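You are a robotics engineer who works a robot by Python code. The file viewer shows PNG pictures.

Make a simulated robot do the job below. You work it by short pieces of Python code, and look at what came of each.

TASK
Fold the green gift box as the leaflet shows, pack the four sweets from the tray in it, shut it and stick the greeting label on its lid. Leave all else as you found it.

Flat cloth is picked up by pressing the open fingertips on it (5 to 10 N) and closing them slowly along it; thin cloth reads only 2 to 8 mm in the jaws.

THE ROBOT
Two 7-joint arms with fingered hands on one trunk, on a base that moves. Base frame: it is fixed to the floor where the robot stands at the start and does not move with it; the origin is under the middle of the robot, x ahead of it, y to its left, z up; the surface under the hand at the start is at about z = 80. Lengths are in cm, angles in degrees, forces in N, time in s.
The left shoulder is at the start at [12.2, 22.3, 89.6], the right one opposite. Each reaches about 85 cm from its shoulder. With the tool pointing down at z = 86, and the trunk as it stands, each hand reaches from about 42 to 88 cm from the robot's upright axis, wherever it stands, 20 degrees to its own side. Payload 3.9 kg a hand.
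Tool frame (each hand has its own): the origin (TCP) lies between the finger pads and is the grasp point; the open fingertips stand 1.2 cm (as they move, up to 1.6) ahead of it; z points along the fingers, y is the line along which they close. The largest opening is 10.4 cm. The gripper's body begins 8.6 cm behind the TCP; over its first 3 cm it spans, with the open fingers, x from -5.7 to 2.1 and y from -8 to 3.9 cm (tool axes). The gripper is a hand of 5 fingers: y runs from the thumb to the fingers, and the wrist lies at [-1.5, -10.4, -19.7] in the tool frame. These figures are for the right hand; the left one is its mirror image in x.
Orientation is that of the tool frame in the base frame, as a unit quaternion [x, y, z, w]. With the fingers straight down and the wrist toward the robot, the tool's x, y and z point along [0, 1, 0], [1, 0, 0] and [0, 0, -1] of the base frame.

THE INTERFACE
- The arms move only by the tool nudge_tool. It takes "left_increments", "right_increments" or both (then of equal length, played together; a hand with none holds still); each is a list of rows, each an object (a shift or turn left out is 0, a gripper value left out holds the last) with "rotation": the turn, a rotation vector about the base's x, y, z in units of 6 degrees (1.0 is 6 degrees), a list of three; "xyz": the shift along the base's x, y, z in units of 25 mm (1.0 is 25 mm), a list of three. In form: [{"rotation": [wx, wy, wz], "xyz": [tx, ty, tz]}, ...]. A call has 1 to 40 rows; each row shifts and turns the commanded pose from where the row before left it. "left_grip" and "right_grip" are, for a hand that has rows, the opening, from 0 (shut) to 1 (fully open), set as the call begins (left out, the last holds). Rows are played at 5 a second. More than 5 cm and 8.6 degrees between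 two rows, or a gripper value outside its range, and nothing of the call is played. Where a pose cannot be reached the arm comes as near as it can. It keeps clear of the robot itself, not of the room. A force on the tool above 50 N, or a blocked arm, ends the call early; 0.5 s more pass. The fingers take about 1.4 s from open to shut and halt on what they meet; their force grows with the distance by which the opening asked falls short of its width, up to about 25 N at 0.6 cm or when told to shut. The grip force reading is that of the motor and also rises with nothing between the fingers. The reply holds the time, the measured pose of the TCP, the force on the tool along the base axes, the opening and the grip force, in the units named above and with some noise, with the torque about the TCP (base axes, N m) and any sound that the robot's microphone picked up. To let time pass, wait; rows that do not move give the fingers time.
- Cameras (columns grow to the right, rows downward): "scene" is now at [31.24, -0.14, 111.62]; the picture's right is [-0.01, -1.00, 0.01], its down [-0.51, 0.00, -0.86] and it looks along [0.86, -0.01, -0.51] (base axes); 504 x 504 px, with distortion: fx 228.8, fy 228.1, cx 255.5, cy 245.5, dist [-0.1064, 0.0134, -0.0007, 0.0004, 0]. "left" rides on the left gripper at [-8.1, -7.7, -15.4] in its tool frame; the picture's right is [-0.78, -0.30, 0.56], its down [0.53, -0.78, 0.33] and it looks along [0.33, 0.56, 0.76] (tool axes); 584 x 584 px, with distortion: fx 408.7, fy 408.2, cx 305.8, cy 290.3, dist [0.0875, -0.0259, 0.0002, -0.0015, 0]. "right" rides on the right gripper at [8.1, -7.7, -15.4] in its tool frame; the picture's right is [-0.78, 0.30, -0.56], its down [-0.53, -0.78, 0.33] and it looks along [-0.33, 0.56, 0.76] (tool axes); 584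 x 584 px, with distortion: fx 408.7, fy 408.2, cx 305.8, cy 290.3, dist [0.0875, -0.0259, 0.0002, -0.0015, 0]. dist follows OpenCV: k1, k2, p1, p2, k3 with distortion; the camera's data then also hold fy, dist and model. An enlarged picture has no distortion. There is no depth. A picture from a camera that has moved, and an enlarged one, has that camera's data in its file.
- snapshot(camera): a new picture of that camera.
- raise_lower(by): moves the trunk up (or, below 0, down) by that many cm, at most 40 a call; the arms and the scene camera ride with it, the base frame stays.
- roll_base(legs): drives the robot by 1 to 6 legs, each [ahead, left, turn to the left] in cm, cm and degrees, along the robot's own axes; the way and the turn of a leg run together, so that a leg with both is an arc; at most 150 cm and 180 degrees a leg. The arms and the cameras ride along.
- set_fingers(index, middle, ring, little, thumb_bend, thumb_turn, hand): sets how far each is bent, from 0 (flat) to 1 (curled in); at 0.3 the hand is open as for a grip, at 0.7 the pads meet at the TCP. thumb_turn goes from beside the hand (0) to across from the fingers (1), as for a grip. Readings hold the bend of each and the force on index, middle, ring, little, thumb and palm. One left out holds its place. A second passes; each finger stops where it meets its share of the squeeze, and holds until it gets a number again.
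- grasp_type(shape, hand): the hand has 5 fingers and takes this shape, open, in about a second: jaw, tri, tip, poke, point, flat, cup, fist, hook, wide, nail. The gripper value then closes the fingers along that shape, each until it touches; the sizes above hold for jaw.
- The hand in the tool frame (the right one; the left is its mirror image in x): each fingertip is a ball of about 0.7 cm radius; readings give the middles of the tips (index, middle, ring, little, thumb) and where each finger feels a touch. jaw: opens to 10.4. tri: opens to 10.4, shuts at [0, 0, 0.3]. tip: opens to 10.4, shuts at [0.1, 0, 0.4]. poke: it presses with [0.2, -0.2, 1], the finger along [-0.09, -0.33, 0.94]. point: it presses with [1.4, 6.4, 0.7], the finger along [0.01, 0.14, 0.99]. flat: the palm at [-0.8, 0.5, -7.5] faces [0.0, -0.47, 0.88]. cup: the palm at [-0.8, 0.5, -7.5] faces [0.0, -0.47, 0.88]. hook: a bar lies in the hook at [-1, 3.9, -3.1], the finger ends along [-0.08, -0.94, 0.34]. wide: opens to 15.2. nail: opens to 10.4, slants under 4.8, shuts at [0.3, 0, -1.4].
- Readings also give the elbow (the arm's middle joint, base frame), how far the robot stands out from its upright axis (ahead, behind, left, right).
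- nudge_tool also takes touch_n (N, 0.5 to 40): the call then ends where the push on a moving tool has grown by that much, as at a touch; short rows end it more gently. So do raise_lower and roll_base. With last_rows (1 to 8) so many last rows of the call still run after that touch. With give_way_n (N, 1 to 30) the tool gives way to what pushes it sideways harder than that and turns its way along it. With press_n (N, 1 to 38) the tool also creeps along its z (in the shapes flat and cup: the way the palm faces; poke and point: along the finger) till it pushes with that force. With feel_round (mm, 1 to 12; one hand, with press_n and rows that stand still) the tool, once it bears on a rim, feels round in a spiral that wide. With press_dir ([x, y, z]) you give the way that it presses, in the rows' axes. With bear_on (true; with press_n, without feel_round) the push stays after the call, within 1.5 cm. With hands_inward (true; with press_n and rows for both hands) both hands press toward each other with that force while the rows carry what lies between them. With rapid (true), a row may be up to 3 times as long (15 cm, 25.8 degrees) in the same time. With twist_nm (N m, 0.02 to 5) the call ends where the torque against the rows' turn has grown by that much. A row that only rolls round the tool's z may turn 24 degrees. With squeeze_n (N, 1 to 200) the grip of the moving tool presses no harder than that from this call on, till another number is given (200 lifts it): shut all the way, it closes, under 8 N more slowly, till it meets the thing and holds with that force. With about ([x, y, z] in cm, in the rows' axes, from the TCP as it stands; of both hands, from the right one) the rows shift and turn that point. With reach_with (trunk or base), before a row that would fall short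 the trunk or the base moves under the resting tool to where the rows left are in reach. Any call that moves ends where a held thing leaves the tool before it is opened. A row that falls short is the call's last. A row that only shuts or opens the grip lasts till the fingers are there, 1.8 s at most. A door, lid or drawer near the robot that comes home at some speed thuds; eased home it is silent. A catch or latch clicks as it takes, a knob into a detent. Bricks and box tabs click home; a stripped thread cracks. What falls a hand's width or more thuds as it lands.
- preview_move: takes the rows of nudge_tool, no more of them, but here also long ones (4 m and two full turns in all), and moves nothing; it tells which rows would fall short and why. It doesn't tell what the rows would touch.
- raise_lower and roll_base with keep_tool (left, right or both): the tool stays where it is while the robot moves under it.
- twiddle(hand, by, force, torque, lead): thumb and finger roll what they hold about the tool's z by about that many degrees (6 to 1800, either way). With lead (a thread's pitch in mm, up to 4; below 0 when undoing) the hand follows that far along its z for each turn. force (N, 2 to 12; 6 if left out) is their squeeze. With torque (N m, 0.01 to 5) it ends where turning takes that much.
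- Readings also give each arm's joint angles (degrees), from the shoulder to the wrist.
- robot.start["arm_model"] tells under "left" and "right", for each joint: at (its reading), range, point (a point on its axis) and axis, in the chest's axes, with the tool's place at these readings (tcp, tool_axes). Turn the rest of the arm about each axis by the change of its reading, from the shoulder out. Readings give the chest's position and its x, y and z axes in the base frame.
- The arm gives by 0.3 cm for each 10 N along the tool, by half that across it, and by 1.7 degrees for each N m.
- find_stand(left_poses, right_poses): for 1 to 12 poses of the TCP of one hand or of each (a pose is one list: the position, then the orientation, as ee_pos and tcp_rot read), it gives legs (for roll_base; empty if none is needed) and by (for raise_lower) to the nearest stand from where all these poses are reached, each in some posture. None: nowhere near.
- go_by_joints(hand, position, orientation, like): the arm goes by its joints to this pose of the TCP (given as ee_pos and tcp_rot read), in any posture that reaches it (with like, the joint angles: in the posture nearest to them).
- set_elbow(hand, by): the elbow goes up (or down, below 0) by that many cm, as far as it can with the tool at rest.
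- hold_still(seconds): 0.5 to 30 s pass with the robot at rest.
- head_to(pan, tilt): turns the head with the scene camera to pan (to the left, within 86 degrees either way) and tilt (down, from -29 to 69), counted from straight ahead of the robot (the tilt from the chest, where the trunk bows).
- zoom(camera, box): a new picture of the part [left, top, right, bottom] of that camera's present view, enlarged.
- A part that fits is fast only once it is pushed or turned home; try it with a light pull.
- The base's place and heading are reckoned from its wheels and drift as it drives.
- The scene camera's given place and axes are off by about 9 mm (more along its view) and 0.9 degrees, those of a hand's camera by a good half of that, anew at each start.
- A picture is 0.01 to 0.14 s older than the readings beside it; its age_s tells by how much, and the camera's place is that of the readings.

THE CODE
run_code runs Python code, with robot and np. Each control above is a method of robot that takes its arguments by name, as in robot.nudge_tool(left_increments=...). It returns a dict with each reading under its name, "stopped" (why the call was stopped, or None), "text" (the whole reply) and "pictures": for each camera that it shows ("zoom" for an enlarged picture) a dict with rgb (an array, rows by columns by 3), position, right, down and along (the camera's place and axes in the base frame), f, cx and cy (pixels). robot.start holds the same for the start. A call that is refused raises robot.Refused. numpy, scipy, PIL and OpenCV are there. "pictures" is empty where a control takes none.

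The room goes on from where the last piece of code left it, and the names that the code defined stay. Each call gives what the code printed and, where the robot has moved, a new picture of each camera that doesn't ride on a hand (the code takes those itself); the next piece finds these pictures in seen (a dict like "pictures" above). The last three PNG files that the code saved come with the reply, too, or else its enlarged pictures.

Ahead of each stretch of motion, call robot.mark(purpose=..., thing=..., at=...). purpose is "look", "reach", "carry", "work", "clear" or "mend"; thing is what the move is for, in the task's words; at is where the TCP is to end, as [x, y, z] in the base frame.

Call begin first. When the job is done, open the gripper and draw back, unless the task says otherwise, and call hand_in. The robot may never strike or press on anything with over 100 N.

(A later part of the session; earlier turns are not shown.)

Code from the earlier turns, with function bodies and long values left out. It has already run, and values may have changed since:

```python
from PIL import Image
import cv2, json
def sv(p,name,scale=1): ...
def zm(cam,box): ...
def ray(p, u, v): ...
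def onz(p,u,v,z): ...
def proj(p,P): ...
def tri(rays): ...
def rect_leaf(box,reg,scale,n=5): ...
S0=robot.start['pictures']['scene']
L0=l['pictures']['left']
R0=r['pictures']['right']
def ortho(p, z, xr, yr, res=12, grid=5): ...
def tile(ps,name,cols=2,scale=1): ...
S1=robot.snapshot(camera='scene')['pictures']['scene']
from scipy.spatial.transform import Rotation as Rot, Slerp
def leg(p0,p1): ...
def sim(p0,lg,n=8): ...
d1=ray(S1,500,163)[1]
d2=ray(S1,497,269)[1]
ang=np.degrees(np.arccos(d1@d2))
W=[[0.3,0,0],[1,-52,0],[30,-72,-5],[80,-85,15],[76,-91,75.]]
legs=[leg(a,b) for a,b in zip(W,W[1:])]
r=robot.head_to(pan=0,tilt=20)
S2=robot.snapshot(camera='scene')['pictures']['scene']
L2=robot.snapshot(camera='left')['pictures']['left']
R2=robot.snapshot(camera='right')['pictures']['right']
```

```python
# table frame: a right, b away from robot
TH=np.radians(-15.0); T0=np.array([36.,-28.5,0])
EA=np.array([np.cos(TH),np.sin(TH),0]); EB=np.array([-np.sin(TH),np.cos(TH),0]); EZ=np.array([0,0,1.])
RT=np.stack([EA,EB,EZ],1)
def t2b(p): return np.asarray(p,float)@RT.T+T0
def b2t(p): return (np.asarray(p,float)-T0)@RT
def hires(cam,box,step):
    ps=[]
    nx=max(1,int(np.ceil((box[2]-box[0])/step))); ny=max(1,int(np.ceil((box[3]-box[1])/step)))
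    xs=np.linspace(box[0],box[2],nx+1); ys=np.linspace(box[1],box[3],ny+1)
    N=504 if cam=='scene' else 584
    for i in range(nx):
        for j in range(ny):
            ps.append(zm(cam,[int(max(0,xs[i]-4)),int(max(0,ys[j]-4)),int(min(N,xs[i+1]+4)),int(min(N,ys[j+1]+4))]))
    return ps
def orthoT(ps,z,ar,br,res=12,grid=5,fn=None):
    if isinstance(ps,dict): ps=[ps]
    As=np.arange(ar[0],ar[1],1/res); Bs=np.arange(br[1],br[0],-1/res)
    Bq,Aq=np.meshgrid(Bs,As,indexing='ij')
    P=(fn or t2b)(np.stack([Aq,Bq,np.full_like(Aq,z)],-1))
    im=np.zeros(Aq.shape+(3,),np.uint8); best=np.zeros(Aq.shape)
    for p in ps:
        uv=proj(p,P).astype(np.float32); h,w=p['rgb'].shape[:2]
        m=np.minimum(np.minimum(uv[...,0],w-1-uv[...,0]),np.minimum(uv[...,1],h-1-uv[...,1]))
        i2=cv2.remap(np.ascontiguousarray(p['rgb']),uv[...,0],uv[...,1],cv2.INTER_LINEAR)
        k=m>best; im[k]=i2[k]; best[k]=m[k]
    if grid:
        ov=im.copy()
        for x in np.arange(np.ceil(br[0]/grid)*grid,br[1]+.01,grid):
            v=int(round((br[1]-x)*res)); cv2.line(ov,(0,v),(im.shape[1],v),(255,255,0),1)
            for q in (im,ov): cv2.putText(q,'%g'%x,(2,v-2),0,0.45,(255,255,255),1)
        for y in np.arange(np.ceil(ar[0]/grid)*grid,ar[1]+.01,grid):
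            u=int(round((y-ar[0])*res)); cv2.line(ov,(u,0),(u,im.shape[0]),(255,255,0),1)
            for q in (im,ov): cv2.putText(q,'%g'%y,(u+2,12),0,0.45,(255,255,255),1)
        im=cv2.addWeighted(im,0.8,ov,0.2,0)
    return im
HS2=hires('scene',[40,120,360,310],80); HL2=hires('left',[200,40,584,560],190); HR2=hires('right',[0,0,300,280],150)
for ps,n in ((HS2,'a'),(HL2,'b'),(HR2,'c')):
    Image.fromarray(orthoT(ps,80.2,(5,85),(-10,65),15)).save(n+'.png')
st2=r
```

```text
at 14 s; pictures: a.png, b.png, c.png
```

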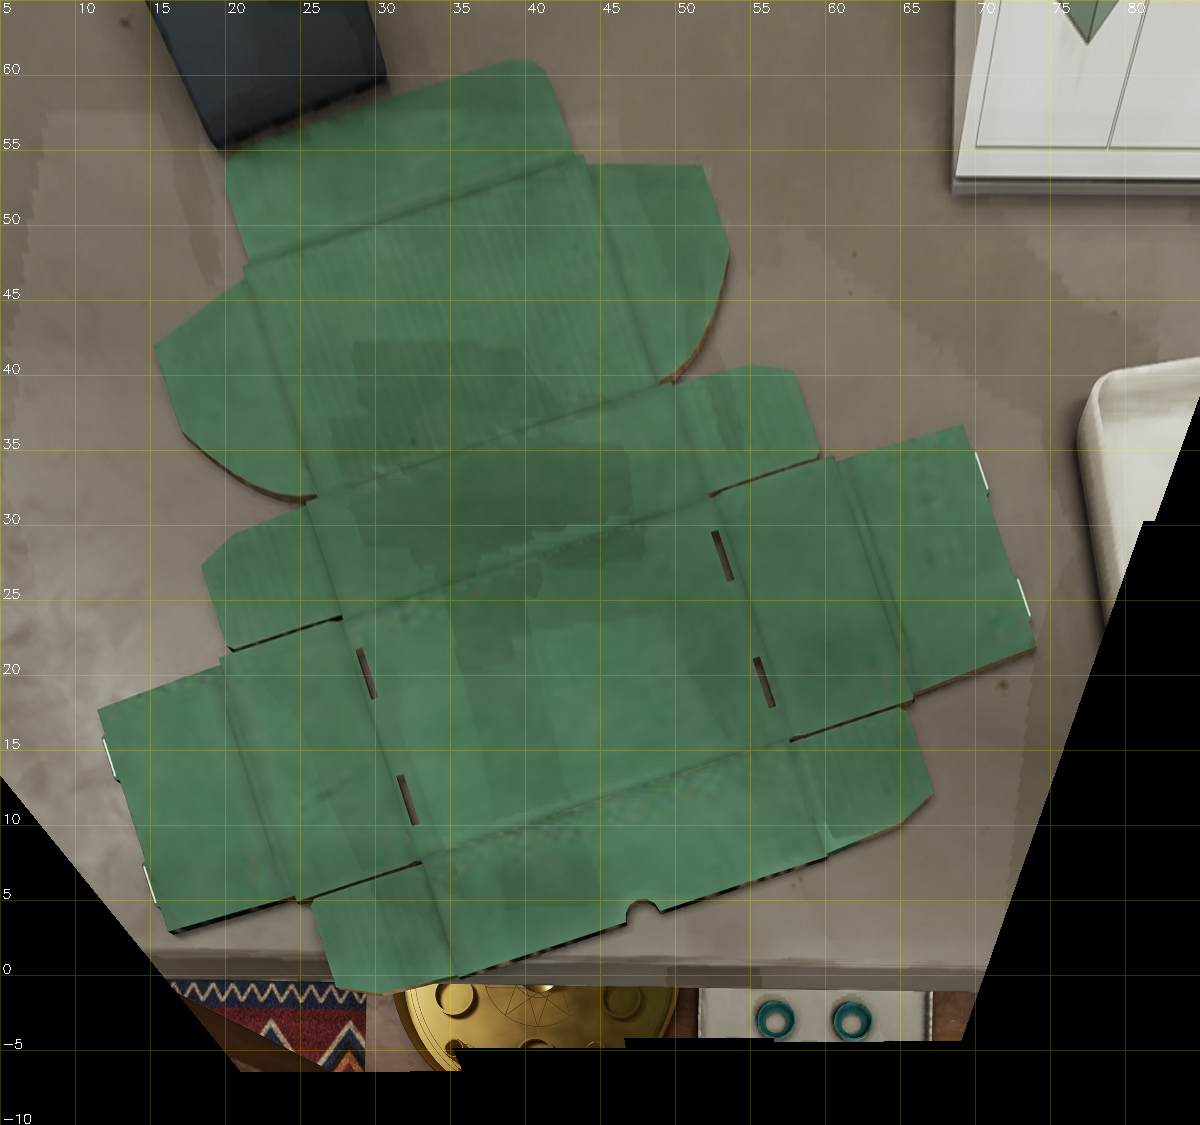

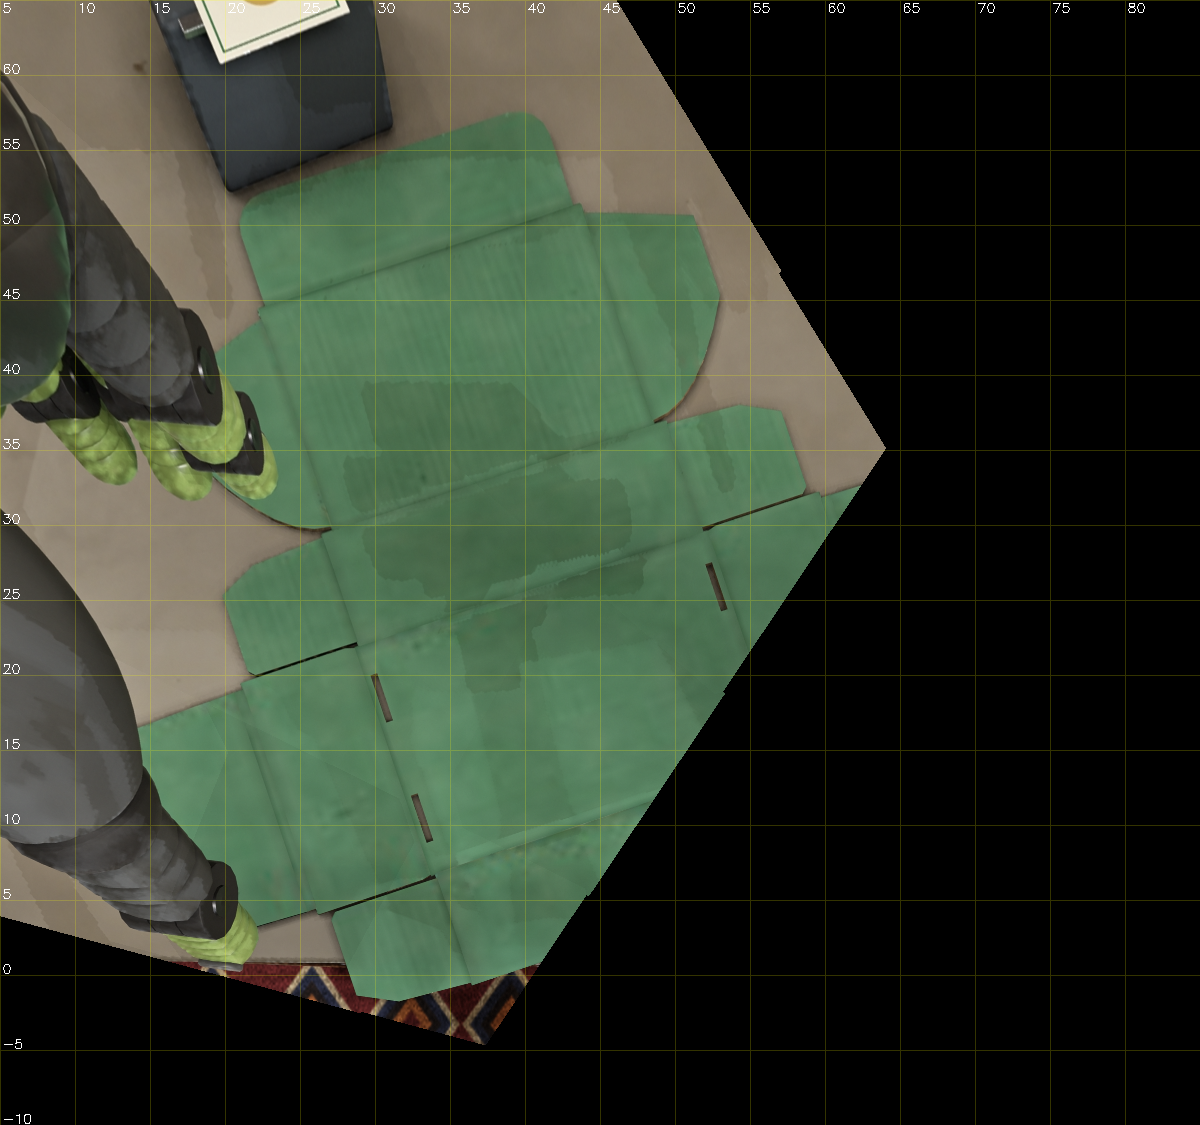

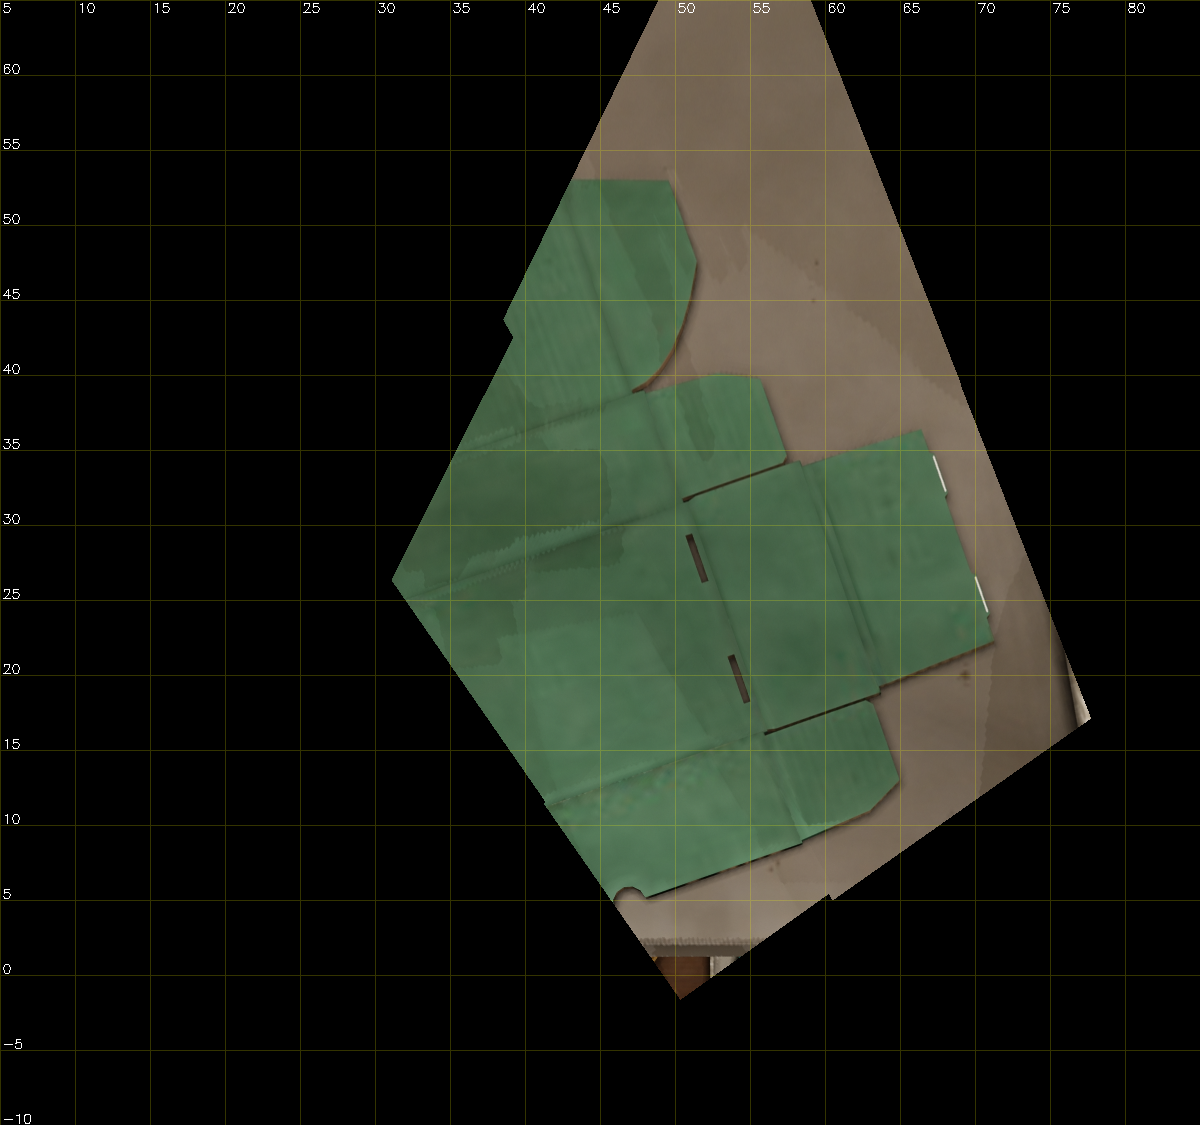

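```python
from scipy.optimize import least_squares
def o2(px): return t2b([5+px[0]/15,65-px[1]/15,80.2])
def o1(px): return np.array([130-px[1]/11,45-px[0]/11,80.])
obs=[]
def add(cam,p,stand,fn,d,w=1):
    for k,px in d.items(): obs.append((cam,p,stand,k,fn(px),w))
add('scene',S2,2,o2,{'slot,L,B':(366,673),'slot,L,F':(407,800),'slot,R,B':(722,556),'slot,R,F':(764,682),'wi,L,B':(98,709),'wi,L,F':(169,932),'wi,R,B':(963,425),'wi,R,F':(1034,647),'wo,L,B':(220,658),'wo,L,F':(297,901),'wo,R,B':(834,456),'wo,R,F':(914,699),'gap,L,B':(342,617),'gap,L,F':(421,862),'gap,R,B':(710,495),'gap,R,F':(790,740),'df,L,B':(154,347),'dn,L,B':(182,431),'df,R,B':(703,166),'dn,R,B':(730,250),'lc,L,B':(243,266),'lc,R,B':(584,155),'ln,L,B':(317,496),'ln,R,B':(659,383),'ear,L,B':(201,566),'ear,R,B':(795,371),'ear,L,F':(336,988),'ear,R,F':(934,791),'fw,L,F':(459,977),'fw,R,F':(827,857)})
add('left',L2,2,o2,{'slot,L,B':(382,698),'slot,L,F':(422,818),'slot,R,B':(716,587),'wo,L,B':(241,684),'wo,L,F':(317,913),'wo,R,B':(820,492),'gap,L,B':(357,644),'gap,L,F':(435,877),'gap,R,B':(703,528),'df,R,B':(693,215),'dn,R,B':(721,296),'lc,L,B':(258,311),'lc,R,B':(581,204),'ln,L,B':(331,530),'ln,R,B':(654,422),'ear,L,B':(223,596),'ear,R,B':(782,411),'ear,L,F':(357,995),'fw,L,F':(471,984)})
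add('right',R2,2,o2,{'slot,R,B':(697,558),'slot,R,F':(739,679),'wi,R,B':(921,430),'wi,R,F':(993,641),'wo,R,B':(800,461),'wo,R,F':(881,692),'gap,R,B':(683,500),'gap,R,F':(765,733),'df,R,B':(669,181),'dn,R,B':(697,261),'ln,R,B':(632,391),'ear,R,B':(761,379),'ear,R,F':(900,779),'fw,R,F':(802,843)})
add('scene',S0,1,o1,{'slot,R,B':(700,399),'slot,R,F':(797,391),'slot,L,B':(720,667),'slot,L,F':(818,661),'wi,L,B':(696,866),'wi,L,F':(866,855),'wi,R,B':(651,206),'wi,R,F':(828,197),'df,L,B':(446,762),'dn,L,B':(512,757),'df,R,B':(416,342),'dn,R,B':(485,338),'ear,L,B':(612,767)},0.5)
add('right',R0,1,o1,{'slot,R,B':(672,392),'slot,R,F':(765,384),'slot,L,B':(694,654),'wi,L,B':(676,843),'wi,L,F':(838,829),'wi,R,B':(620,209),'wi,R,F':(785,195),'df,L,B':(435,748),'dn,L,B':(497,743),'df,R,B':(399,344),'dn,R,B':(463,339),'ear,L,B':(594,750),'lc,L,B':(393,674),'lc,R,B':(372,424)},0.7)
add('left',L0,1,o1,{'df,R,B':(417,362),'dn,R,B':(481,359),'lc,R,B':(388,441),'lc,L,B':(407,692),'ln,R,B':(557,430)},0.7)
names=['slot','wi','wo','gap','df','dn','lc','ln','ear','fw']
ini=dict(slot=(12,4.2),wi=(29,7.5),wo=(21,8.1),gap=(12.5,8.2),df=(18.5,29),dn=(18.5,23),lc=(11.4,31.5),ln=(11.4,16),ear=(20,13.5),fw=(12.4,16))
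def corr(p,c):
    M=np.stack([p['right'],p['down'],p['along']],1)
    U,_,Vt=np.linalg.svd(M); M=U@Vt
    M2=M@Rot.from_rotvec(np.radians(c[3:6])).as_matrix()
    q=dict(p); q['position']=np.array(p['position'])+M@c[:3]; q['right'],q['down'],q['along']=M2.T
    return q
ci={'scene':0,'left':6,'right':12}
def res(x,zfix=None):
    out=[]
    for cam,p,stand,k,P,w in obs:
        n,s,f=k.split(','); i=names.index(n)
        u=x[25+2*i]*(1 if s=='R' else -1); v=x[26+2*i]*(1 if f=='B' else -1)
        a,b,th=x[18:21] if stand==2 else x[21:24]; th=np.radians(th)
        Q=t2b([a+u*np.cos(th)-v*np.sin(th),b+u*np.sin(th)+v*np.cos(th),x[24]])
        q=corr(p,x[ci[cam]:ci[cam]+6])
        d=P-p['position']; d0=np.array([d@p['right'],d@p['down']])/(d@p['along'])
        e=Q-q['position']; d1=np.array([e@q['right'],e@q['down']])/(e@q['along'])
        out+=list((d0-d1)/0.002*w)
    out+=list(x[0:6]/np.array([.5,.5,.8,.55,.55,.55]))+list(x[6:18]/np.array([.3,.3,.45,.3,.3,.3]*2))
    out+=[(x[24]-80.2)/2 if zfix is None else (x[24]-zfix)/0.05]
    out+=list((x[18:21]-x[21:24])/np.array([2,2,1.5]))
    return np.array(out)
x0=np.r_[np.zeros(18),42,18,18.5,42,18,18.5,80.2,np.ravel([ini[n] for n in names])]
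s=least_squares(res,x0,loss='soft_l1',f_scale=2.5); X=s.x
np.set_printoptions(precision=2,suppress=True,linewidth=160)
print(X[:18].reshape(3,6),X[18:25]); print({n:X[25+2*i:27+2*i] for i,n in enumerate(names)})
print(np.sqrt(np.mean(s.fun**2)), np.sqrt(np.diag(np.linalg.inv(s.jac.T@s.jac)))[18:25])
for o,e in zip(obs,s.fun[:2*len(obs)].reshape(-1,2)):
    if np.linalg.norm(e)>1.5: print(o[0],o[2],o[3],e)
```

```text
[[-0.2  -0.09  1.85  0.22 -0.79 -0.42]
 [-0.37 -0.17 -0.18 -0.1  -0.13 -0.33]
 [ 0.    0.65 -0.5  -0.37  0.16  0.15]] [42.69 18.05 18.88 41.02 18.29 19.57 81.45]
{'slot': array([11.53,  4.12]), 'wi': array([28.01,  7.22]), 'wo': array([19.94,  7.88]), 'gap': array([11.93,  8.01]), 'df': array([17.87, 27.68]), 'dn': array([17.85, 22.09]), 'lc': array([11.11, 30.72]), 'ln': array([11.13, 15.67]), 'ear': array([19.27, 13.73]), 'fw': array([11.9 , 15.45])}
0.5068987189372053 [0.28 0.48 0.19 0.71 0.31 0.21 0.62]
scene 1 wi,R,F [ 1.5  -0.18]
at 14 s; pictures: none, as the robot has not moved
```

```python
CAL={'scene':X[0:6].copy(),'left':X[6:12].copy(),'right':X[12:18].copy()}
def snap(cam):
    p=robot.snapshot(camera=cam)['pictures'][cam]; q=corr(p,CAL[cam]); q['raw']=p; q['cam']=cam; return q
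def zc(cam,box):
    p=zm(cam,[int(v) for v in box]); q=corr(p,CAL[cam]); q['raw']=p; q['cam']=cam; return q
ST=st2
R0T=np.array([[-1,0,0],[0,1,0],[0,0,-1.]]).T
def ori(yaw=0,pitch=0,roll=0):
    # table frame; yaw ccw, pitch: tool z swings forward, roll: about the forward axis
    return Rot.from_euler('z',yaw,degrees=True).as_matrix()@Rot.from_euler('y',roll,degrees=True).as_matrix()@Rot.from_euler('x',pitch,degrees=True).as_matrix()@R0T
def pose(h,st=None):
    st=st or ST
    return b2t(st[h+'_ee_pos']), RT.T@Rot.from_quat(st[h+'_tcp_rot']).as_matrix()
def ypr(R):
    e=Rot.from_matrix(R@R0T.T).as_euler('ZYX',degrees=True); return np.array([e[0],e[2],e[1]])
def tips(h,st=None):
    p,R=pose(h,st); return p+np.array((st or ST)[h+'_fingertips'])@R.T
AM=robot.start['arm_model']
def fk(h,q):
    m=AM[h]; T=np.eye(4); pts=[]
    for i in range(7):
        ax=np.array(m['axis'][i]);ax=ax/np.linalg.norm(ax);pt=np.array(m['point'][i])
        pts.append(T[:3,:3]@pt+T[:3,3])
        Ri=Rot.from_rotvec(ax*np.radians(q[i]-m['at'][i])).as_matrix()
        Ti=np.eye(4);Ti[:3,:3]=Ri;Ti[:3,3]=pt-Ri@pt;T=T@Ti
    return T[:3,:3]@np.array(m['tcp'])+T[:3,3], T[:3,:3]@np.array(m['tool_axes']).T, np.array(pts)
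def chest(st=None,dz=0,db=0,da=0):
    st=st or ST
    return b2t(st['chest position'])+[da,db,dz], RT.T@np.array(st['chest axes']).T
def ik(h,p,R,q0,ch):
    c,C=ch; pc=C.T@(p-c); Rc=C.T@R; rg=np.array(AM[h]['range'])
    mid=rg.mean(1); half=(rg[:,1]-rg[:,0])/2
    def f(q):
        a,B,_=fk(h,q)
        return np.r_[a-pc,np.degrees(Rot.from_matrix(B@Rc.T).as_rotvec())*0.4,(q-q0)*0.002,0.15*((q-mid)/half)**5]
    s=least_squares(f,np.clip(q0,rg[:,0]+.01,rg[:,1]-.01),bounds=(rg[:,0],rg[:,1]),max_nfev=60)
    return s.x,np.linalg.norm(s.fun[:6]),c+fk(h,s.x)[2]@C.T
for h in ('left','right'):
    c,C=chest(); a,B,pts=fk(h,np.array(ST[h+'_joint angles'])); print(c+C@a,pose(h)[0],ypr(pose(h)[1]),(c+pts@C.T)[[1,3,5]])
FT=np.array([0,10.6,-2.0])
cases=[('right',[47,4,82.5],ori(0),np.zeros(3)),('right',[47,4,82.5],ori(20,15),np.zeros(3)),
('left',[37,19,82.3],ori(-90,5),FT),('left',[38,11,88],ori(-115,15),FT),('left',[42,-8,79.5],ori(-50,25),FT),('left',[27,-1,79.8],ori(-20,25),FT),('left',[38,5,90],ori(-90,10),FT),('left',[37,5,84],ori(-90,0),np.zeros(3)),
('right',[67,-1,79.8],ori(20,25),FT),('right',[57,5,84],ori(90,0),np.zeros(3)),('right',[88,18,83],ori(0,0),np.zeros(3))]
for dz,db in ((0,0),(15,-2),(25,-4),(15,-14)):
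    print('dz',dz,db)
    for h,p,R,off in cases:
        q,e,pts=ik(h,np.array(p)-R@off,R,np.array(ST[h+'_joint angles']),chest(dz=dz,db=db))
        print(' ',h,p,np.round(q),round(e,2),'elbow',np.round(pts[3]))
```

```text
[ 32.84   7.54 105.72] [ 32.77   7.8  105.94] [ 0.52 -0.13  0.1 ] [[ 31.73 -37.91  89.6 ]
 [ 14.24 -13.44 102.75]
 [ 31.46  -3.   125.4 ]]
[ 67.32  -7.73 108.12] [ 67.37  -7.3  108.42] [ 0.41  0.01 -0.11] [[ 76.34 -37.51  89.29]
 [ 93.72 -19.39 110.43]
 [ 68.91 -18.26 127.8 ]]
dz 0 0
  right [47, 4, 82.5] [137.   8. -92. 100.  77. -89.  92.] 0.0 elbow [ 79.  -8. 103.]
  right [47, 4, 82.5] [130.  17. -89. 115.  56. -81.  84.] 0.0 elbow [84. -7. 99.]
  left [37, 19, 82.3] [ 111.   29.  -54.   34.  103. -104.  -79.] 0.01 elbow [17. -9. 90.]
  left [38, 11, 88] [ 127.   23. -117.   21.  164. -115. -106.] 0.7 elbow [20. -8. 96.]
  left [42, -8, 79.5] [ 130.  105. -115.  144.  113.  -30.  -32.] 3.81 elbow [ -0. -44.  87.]
  left [27, -1, 79.8] [ 134.  120. -112.  144.   81.  -35.    4.] 2.56 elbow [  2. -52.  84.]
  left [38, 5, 90] [101.  53. -43.  83. 120. -99. -50.] 0.0 elbow [  6. -17.  87.]
  left [37, 5, 84] [105.  43. -51.  91. 110. -95. -37.] 0.0 elbow [ 10. -13.  87.]
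  right [67, -1, 79.8] [ 156.   77. -137.  144.   52.  -38.   60.] 8.77 elbow [108. -30.  94.]
  right [57, 5, 84] [114.  29. -65.  91. 108. -82. -25.] 0.0 elbow [91. -8. 91.]
  right [88, 18, 83] [127.  57. -87.  86.  78. -74.  31.] 0.0 elbow [103. -18.  94.]
dz 15 -2
  right [47, 4, 82.5] [ 119.    7. -100.  101.   57.  -84.   98.] 0.0 elbow [ 78.  -7. 107.]
  right [47, 4, 82.5] [ 112.   17. -100.  114.   32.  -76.   89.] 0.0 elbow [ 83.  -7. 103.]
  left [37, 19, 82.3] [ 102.   20.  -48.   12.   92.  -96. -100.] 0.06 elbow [ 22.  -9. 100.]
  left [38, 11, 88] [ 106.   17.  -61.    8.  107. -114. -116.] 1.33 elbow [ 24.  -8. 102.]
  left [42, -8, 79.5] [ 69.  88. -95. 138. -44.  -9.  99.] 0.02 elbow [ -1. -38. 102.]
  left [27, -1, 79.8] [  90.   97. -116.  136.  -42.  -26.  111.] 0.01 elbow [ -1. -43. 105.]
  left [38, 5, 90] [ 80.  52. -40.  84. 111. -90. -63.] 0.0 elbow [  7. -21.  95.]
  left [37, 5, 84] [ 87.  44. -53.  92. 100. -84. -48.] 0.0 elbow [ 10. -17.  95.]
  right [67, -1, 79.8] [  88.   68. -120.  144.  -29.  -62.   99.] 0.97 elbow [106. -27.  97.]
  right [57, 5, 84] [100.  32. -74.  92. 100. -69. -34.] 0.0 elbow [ 92. -11.  99.]
  right [88, 18, 83] [113.  57. -94.  86.  69. -56.  36.] 0.0 elbow [103. -20. 104.]
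dz 25 -4
  right [47, 4, 82.5] [ 105.    6. -104.   93.   44.  -78.   97.] 0.0 elbow [ 78.  -9. 110.]
  right [47, 4, 82.5] [  99.   16. -104.  104.   19.  -68.   90.] 0.0 elbow [ 83. -10. 106.]
  left [37, 19, 82.3] [  96.   17.  -59.    7.  104.  -84. -108.] 2.64 elbow [ 23. -11. 106.]
  left [38, 11, 88] [  98.   16.  -62.    7.  107. -103. -123.] 3.77 elbow [ 24. -11. 108.]
  left [42, -8, 79.5] [ 18.  69. -47. 120.  37.  -1.   5.] 0.01 elbow [  1. -42. 102.]
  left [27, -1, 79.8] [  68.   80. -106.  119.  -61.  -35.  129.] 0.01 elbow [ -0. -37. 109.]
  left [38, 5, 90] [ 72.  46. -41.  74. 105. -86. -75.] 0.0 elbow [  9. -23. 101.]
  left [37, 5, 84] [ 79.  40. -55.  83.  95. -77. -59.] 0.0 elbow [ 12. -20. 101.]
  right [67, -1, 79.8] [  76.   59. -117.  127.  -39.  -60.  107.] 0.0 elbow [103. -27. 103.]
  right [57, 5, 84] [ 92.  29. -78.  83.  97. -62. -44.] 0.0 elbow [ 90. -14. 104.]
  right [88, 18, 83] [103.  51. -96.  76.  65. -44.  38.] 0.0 elbow [101. -20. 110.]
dz 15 -14
  right [47, 4, 82.5] [116.   3. -99.  73.  59. -72.  78.] 0.0 elbow [ 76. -19. 106.]
  right [47, 4, 82.5] [110.  14. -97.  89.  38. -59.  73.] 0.0 elbow [ 82. -19. 103.]
  left [37, 19, 82.3] [ 106.   16.  -59.    7.  101.  -80. -102.] 8.3 elbow [ 24. -20. 102.]
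  left [38, 11, 88] [ 109.   15.  -67.    7.  113.  -99. -117.] 9.84 elbow [ 25. -20. 103.]
  left [42, -8, 79.5] [ 86.  74. -97. 120.  54.  -4.  12.] 0.0 elbow [  1. -43. 100.]
  left [27, -1, 79.8] [ 65.  81. -75. 120.  -6. -20.  83.] 0.01 elbow [ -0. -47. 100.]
  left [38, 5, 90] [ 99.  30. -48.  37. 102. -98. -83.] 0.0 elbow [ 16. -23.  99.]
  left [37, 5, 84] [ 98.  25. -54.  51.  95. -90. -68.] 0.0 elbow [ 19. -22.  98.]
  right [67, -1, 79.8] [ 87.  62. -99. 128.  -7. -49.  88.] 0.0 elbow [104. -36.  97.]
  right [57, 5, 84] [104.  15. -70.  51. 102. -78. -58.] 0.0 elbow [ 82. -20. 100.]
  right [88, 18, 83] [110.  32. -88.  40.  81. -53.  11.] 0.0 elbow [ 92. -23. 103.]
at 14 s; pictures: none, as the robot has not moved
```

```python
def upd(r):
    global ST
    ST=r; return r
def rep(r=None,hs=('left','right'),ft=False):
    r=r or ST
    print('t',r['t'],'stopped:',r['stopped'],[ (k,r[k]) for k in r if 'sound' in k or 'heard' in k])
    for h in hs:
        p,R=pose(h,r); print(' ',h,'p',p,'ypr',ypr(R),'F',np.array(r[h+'_force'])@RT,'w',r[h+'_gripper_width'],'ff',r[h+'_finger forces'],'q',np.round(r[h+'_joint angles']))
        if ft: print('   tips',tips(h,r).round(2).tolist(),r[h+'_bend'])
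    extra=[l for l in r['text'].split('\n') if not (l.startswith(('left_','right_','t:','trunk','robot x','stands','chest','head')))]
    if extra: print('  ',extra)
def path(h,wps,off=(0,0,0),v=3.0,w=7.0,start=None):
    off=np.array(off,float); p,R=start or pose(h); p=p+R@off; out=[]
    for wp in wps:
        p1=np.array(wp[0],float) if wp[0] is not None else p; R1=wp[1] if wp[1] is not None else R
        vv=wp[2] if len(wp)>2 else v
        rv=Rot.from_matrix(R1@R.T).as_rotvec()
        dt=np.linalg.norm((p1-R1@off)-(p-R@off))
        n=max(1,int(np.ceil(max(np.linalg.norm(p1-p)/vv,dt/4.2,np.degrees(np.linalg.norm(rv))/w)-1e-6)))
        for i in range(1,n+1):
            Ri=Rot.from_rotvec(rv*i/n).as_matrix()@R; out.append((p+(p1-p)*i/n-Ri@off,Ri))
        p,R=p1,R1
    return out
def rows(h,ps,start=None):
    p,R=start or pose(h); out=[]
    for p1,R1 in ps:
        out.append({'xyz':(RT@(p1-p)/2.5).tolist(),'rotation':(RT@np.degrees(Rot.from_matrix(R1@R.T).as_rotvec())/6).tolist()}); p,R=p1,R1
    return out
ZR={'xyz':[0,0,0],'rotation':[0,0,0]}
def mk(left=None,right=None,hold=0):
    a={}
    if left is not None: a['left_increments']=rows('left',left)
    if right is not None: a['right_increments']=rows('right',right)
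    n=max(len(v) for v in a.values())+hold
    for k in a: a[k]=a[k]+[ZR]*(n-len(a[k]))
    return a,n
def play(left=None,right=None,hold=0,quiet=False,**kw):
    a,n=mk(left,right,hold)
    for i in range(0,n,40):
        r=upd(robot.nudge_tool(**{k:v[i:i+40] for k,v in a.items()},**kw))
        if r['stopped']: break
    if not quiet: rep(r,[h for h,x in (('left',left),('right',right)) if x is not None])
    return r
def prev(left=None,right=None):
    a,n=mk(left,right); r=robot.preview_move(**a); print(n,r['text'][:900]); return r
def mark(purpose,thing,ps):
    p=ps[-1][0] if isinstance(ps,list) and isinstance(ps[-1],tuple) else ps
    robot.mark(purpose=purpose,thing=thing,at=[round(float(v),1) for v in t2b(p)])
BX=np.array([42.69,18.05,18.88]); ZT=81.2
def box(u,v,h=0,B=None):
    B=BX if B is None else B; th=np.radians(B[2])
    return np.array([B[0]+u*np.cos(th)-v*np.sin(th),B[1]+u*np.sin(th)+v*np.cos(th),ZT+h])
pr=path('right',[(box(3,-1.0,7),ori(18.9,1.3))])
pl=path('left',[([12,10,97],ori(-60,0))])
prev(pl,pr)
```

```text
13 every row is in reach
left fingertips at the last pose, as now bent (base frame): [[55.9, -20.9, 96.6], [55.6, -19.2, 96.5], [55.2, -17.5, 96.9], [54.6, -16.2, 98.8], [44.5, -23.3, 96.7]]
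right fingertips at the last pose, as now bent (base frame): [[84.0, -17.1, 87.9], [85.6, -16.9, 87.8], [87.3, -16.8, 88.2], [88.9, -16.9, 90.0], [85.3, -28.7, 87.7]]
at 14 s; pictures: scene
```

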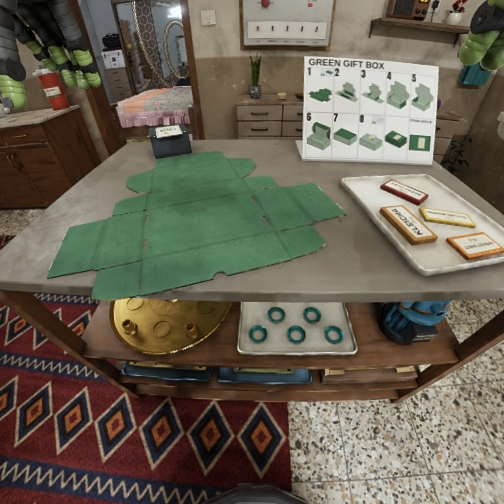

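```python
mark('reach','green gift box',pr)
play(pl,pr)
upd(robot.raise_lower(by=16,keep_tool='both')); rep(); print(chest(),ST['trunk travel left (down, up)'],ST['robot x, y, heading'])
upd(robot.roll_base(legs=[[8,0,0]],keep_tool='both')); rep(); print(chest(),ST['robot x, y, heading'])
upd(robot.head_to(pan=6,tilt=38))
S=snap('scene');sv(S,'a.png',2);tile([snap('left'),snap('right')],'b.png');print(b2t(S['position']))
```

```text
t 17.8 stopped: None []
  left p [11.94 10.2  97.08] ypr [-59.72   0.25   0.05] F [ 0.53 -0.06 -0.1 ] w 10.39 ff [0.1, 0.1, 0.2, 0.1, 0.0, 0.1] q [ 129.   50.  -58.   48.  102. -109.  -49.]
  right p [45.81 18.06 87.67] ypr [18.9   1.37 -0.16] F [-0.33  0.84  0.5 ] w 10.39 ff [0.1, 0.1, 0.1, 0.1, 0.0, 0.0] q [129.   4. -84.  67.  75. -76.  46.]
   ["left joints allow a turn about the tool's z of: [10.0, -170.0]", "right joints allow a turn about the tool's z of: [50.0, -80.0]"]
t 21.0 stopped: None []
  left p [11.86 10.23 96.97] ypr [-59.73   0.09   0.07] F [-0.08  0.29 -0.3 ] w 10.39 ff [0.1, 0.1, 0.0, 0.1, 0.0, 0.0] q [ 95.  48. -66.  42. 106. -89. -64.]
  right p [45.81 18.06 87.6 ] ypr [18.79  1.15  0.19] F [-0.2   0.36 -1.  ] w 10.39 ff [0.1, 0.1, 0.0, 0.0, 0.0, 0.0] q [ 97.  -3. -97.  47.  72. -54.  39.]
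(array([ 54.06, -49.6 , 109.62]), array([[-0.01, -1.  ,  0.  ],
       [ 0.99, -0.01,  0.11],
       [-0.11,  0.  ,  0.99]])) [-21.0, 18.1] [75.11, -89.38, 75.5]
t 23.3 stopped: None []
  left p [11.87  9.99 97.12] ypr [-59.79   0.18   0.14] F [ 0.39  0.1  -0.2 ] w 10.39 ff [0.0, 0.0, 0.0, 0.1, 0.0, 0.0] q [ 87.  65. -62.  72. 110. -85. -53.]
  right p [45.85 17.9  87.82] ypr [18.67  1.49  0.07] F [-0.29 -0.08  0.4 ] w 10.39 ff [0.1, 0.1, 0.1, 0.0, 0.0, 0.0] q [ 100.    7. -100.   75.   63.  -59.   61.]
(array([ 53.99, -41.76, 109.74]), array([[-0.01, -1.  ,  0.  ],
       [ 0.99, -0.01,  0.1 ],
       [-0.1 ,  0.  ,  0.99]])) [76.93, -81.46, 75.6]
[ 52.56 -26.63 128.72]
at 24 s; pictures: scene, a.png, b.png
```

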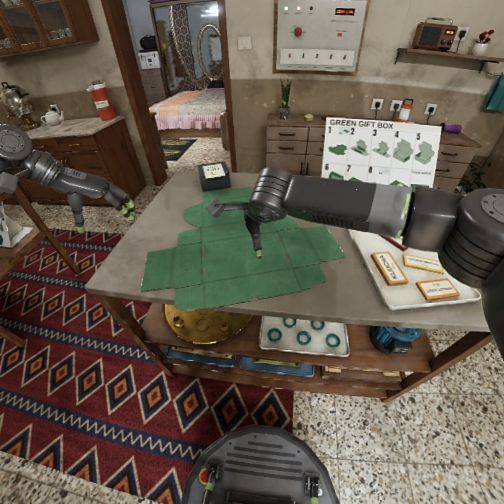

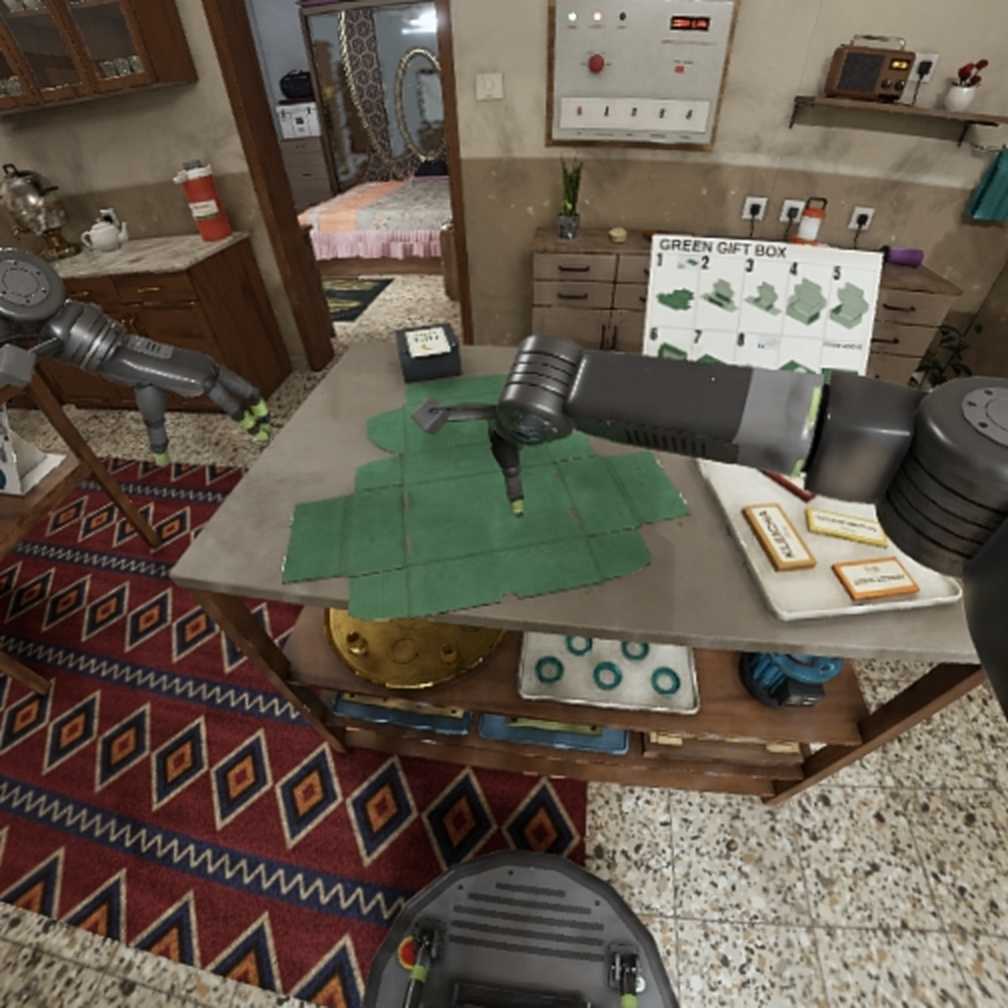

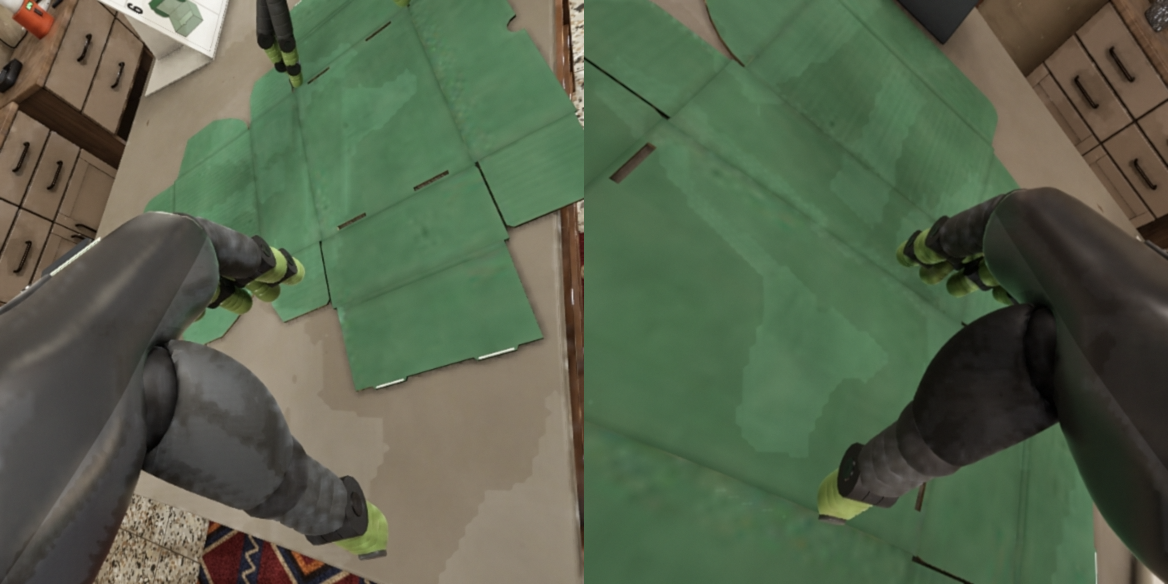

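```python
def Rx(d): return Rot.from_euler('x',d,degrees=True).as_matrix()
def Ry(d): return Rot.from_euler('y',d,degrees=True).as_matrix()
def hinge(pt,R):
    T=np.eye(4);T[:3,:3]=R;T[:3,3]=np.array(pt)-R@np.array(pt);return T
G=dict(Lb=12.1,Wb=8.0,Uw=11.9,Vf=15.45,Vb=15.65,Ue=19.27,U1=19.65,U1b=20.25,U2=28.0,Ul=11.1,Vl=30.65,Vt=37.6,Ud=17.87)
def panels(A={},B=None,tilt=None):
    B=BX if B is None else B; g=G; out={}
    T=np.eye(4);T[:3,:3]=Rot.from_euler('z',B[2],degrees=True).as_matrix();T[:3,3]=[B[0],B[1],ZT]
    if tilt: T=hinge([0,tilt[1],ZT-0.2],Rx(tilt[0]))@T
    def put(n,M,pts):
        P=np.c_[np.array(pts,float),np.zeros(len(pts))]; M=T@M; out[n]=P@M[:3,:3].T+M[:3,3]
    I=np.eye(4);Lb,Wb,Uw=g['Lb'],g['Wb'],g['Uw']
    put('base',I,[(-Lb,-Wb),(Lb,-Wb),(Lb,Wb),(-Lb,Wb)])
    F=hinge([0,-Wb,0],Rx(-A.get('F',0)));K=hinge([0,Wb,0],Rx(A.get('B',0)))
    put('F',F,[(-Uw,-Wb),(Uw,-Wb),(Uw,-g['Vf']),(-Uw,-g['Vf'])]);put('B',K,[(-Uw,Wb),(Uw,Wb),(Uw,g['Vb']),(-Uw,g['Vb'])])
    Ld=K@hinge([0,g['Vb'],0],Rx(A.get('lid',0)));Ul=g['Ul']
    put('lid',Ld,[(-Ul,g['Vb']),(Ul,g['Vb']),(Ul,g['Vl']),(-Ul,g['Vl'])])
    put('tuck',Ld@hinge([0,g['Vl'],0],Rx(A.get('tuck',0))),[(-10.7,g['Vl']),(10.7,g['Vl']),(10.7,g['Vt']-1.8),(10.2,g['Vt']-.5),(8.9,g['Vt']),(-8.9,g['Vt']),(-10.2,g['Vt']-.5),(-10.7,g['Vt']-1.8)])
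    for s,n in ((-1,'L'),(1,'R')):
        for f,m,M in ((-1,'F',F),(1,'B',K)):
            put('e'+n+m,M@hinge([s*Uw,0,0],Ry(-s*A.get('e'+n+m,0))),[(s*Uw,f*8.15),(s*g['Ue'],f*8.15),(s*g['Ue'],f*13.73),(s*16.8,f*15.15),(s*Uw,f*15.25)])
            put('s'+n+m,I,[(s*11.33,f*2.55),(s*11.73,f*2.55),(s*11.73,f*5.7),(s*11.33,f*5.7)])
        W=hinge([s*Lb,0,0],Ry(-s*A.get('w'+n,0)))
        put('w'+n,W,[(s*Lb,-7.88),(s*g['U1'],-7.88),(s*g['U1'],7.88),(s*Lb,7.88)])
        a=A.get('i'+n,0)
        W2=W@hinge([s*g['U1'],0,0],Ry(-s*a/2))@hinge([s*g['U1b'],0,0],Ry(-s*a/2))
        put('i'+n,W2,[(s*g['U1b'],-7.5),(s*g['U2'],-7.22),(s*g['U2'],7.22),(s*g['U1b'],7.5)])
        put('d'+n,Ld@hinge([s*Ul,0,0],Ry(-s*A.get('d'+n,0))),[(s*Ul,15.9),(s*13.3,16.5),(s*15.3,18.2),(s*g['Ud'],22.09),(s*g['Ud'],27.68),(s*Ul,30.05)])
    return out
def overlay(p,pn=None,pts=None,scale=1,only=None):
    im=cv2.resize(np.ascontiguousarray(p['rgb']),None,fx=scale,fy=scale,interpolation=cv2.INTER_CUBIC)
    def px(P): return (proj(p,t2b(P))+0.5)*scale-0.5
    for n,P in (pn or {}).items():
        if only and n not in only: continue
        Q=np.concatenate([np.linspace(a,b,8) for a,b in zip(P,np.roll(P,-1,0))]); uv=px(Q)
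        for a,b in zip(uv,uv[1:]):
            if np.abs(np.r_[a,b]).max()<1.3*im.shape[0]+200: cv2.line(im,tuple(np.round(a*8).astype(int)),tuple(np.round(b*8).astype(int)),(255,60,60),1,cv2.LINE_AA,3)
    if pts is not None:
        for P in pts:
            uv=px(P); d=(t2b(P)-p['position'])@p['along']
            if d>1 and np.abs(uv).max()<5000: cv2.circle(im,tuple(np.round(uv*8).astype(int)),int(8*0.7*p['f']*scale/d),(0,255,255),1,cv2.LINE_AA,3)
    return im
def alltips(): return np.r_[tips('left'),tips('right')]
def zoomat(cam,P,rad,S_=None):
    p=snap(cam); uv=proj(p,t2b(P)); d=np.linalg.norm(t2b(P)-p['position']); r=rad*p['f']/d; N=p['rgb'].shape[0]
    r=min(r,N/2-1); c=np.clip(uv,r,N-r)
    return zc(cam,[c[0]-r,c[1]-r,c[0]+r,c[1]+r])
ZT=81.45
pn=panels()
Sz=zoomat('scene',[42,18,81],38);Lz=snap('left');Rz=snap('right')
Image.fromarray(overlay(Sz,pn,alltips(),2.2)).save('a.png')
tile([overlay(Lz,pn,alltips(),1.5),overlay(Rz,pn,alltips(),1.5)],'b.png')
tile([overlay(zoomat('scene',tips('left')[1],11),None,alltips(),1.3),overlay(zoomat('scene',tips('left')[4],11),None,alltips(),1.3),overlay(zoomat('scene',tips('right')[4],11),None,alltips(),1.3),overlay(zoomat('left',tips('right')[1],6),None,alltips(),1.1)],'c.png')
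```

```text
at 24 s; pictures: a.png, b.png, c.png
```

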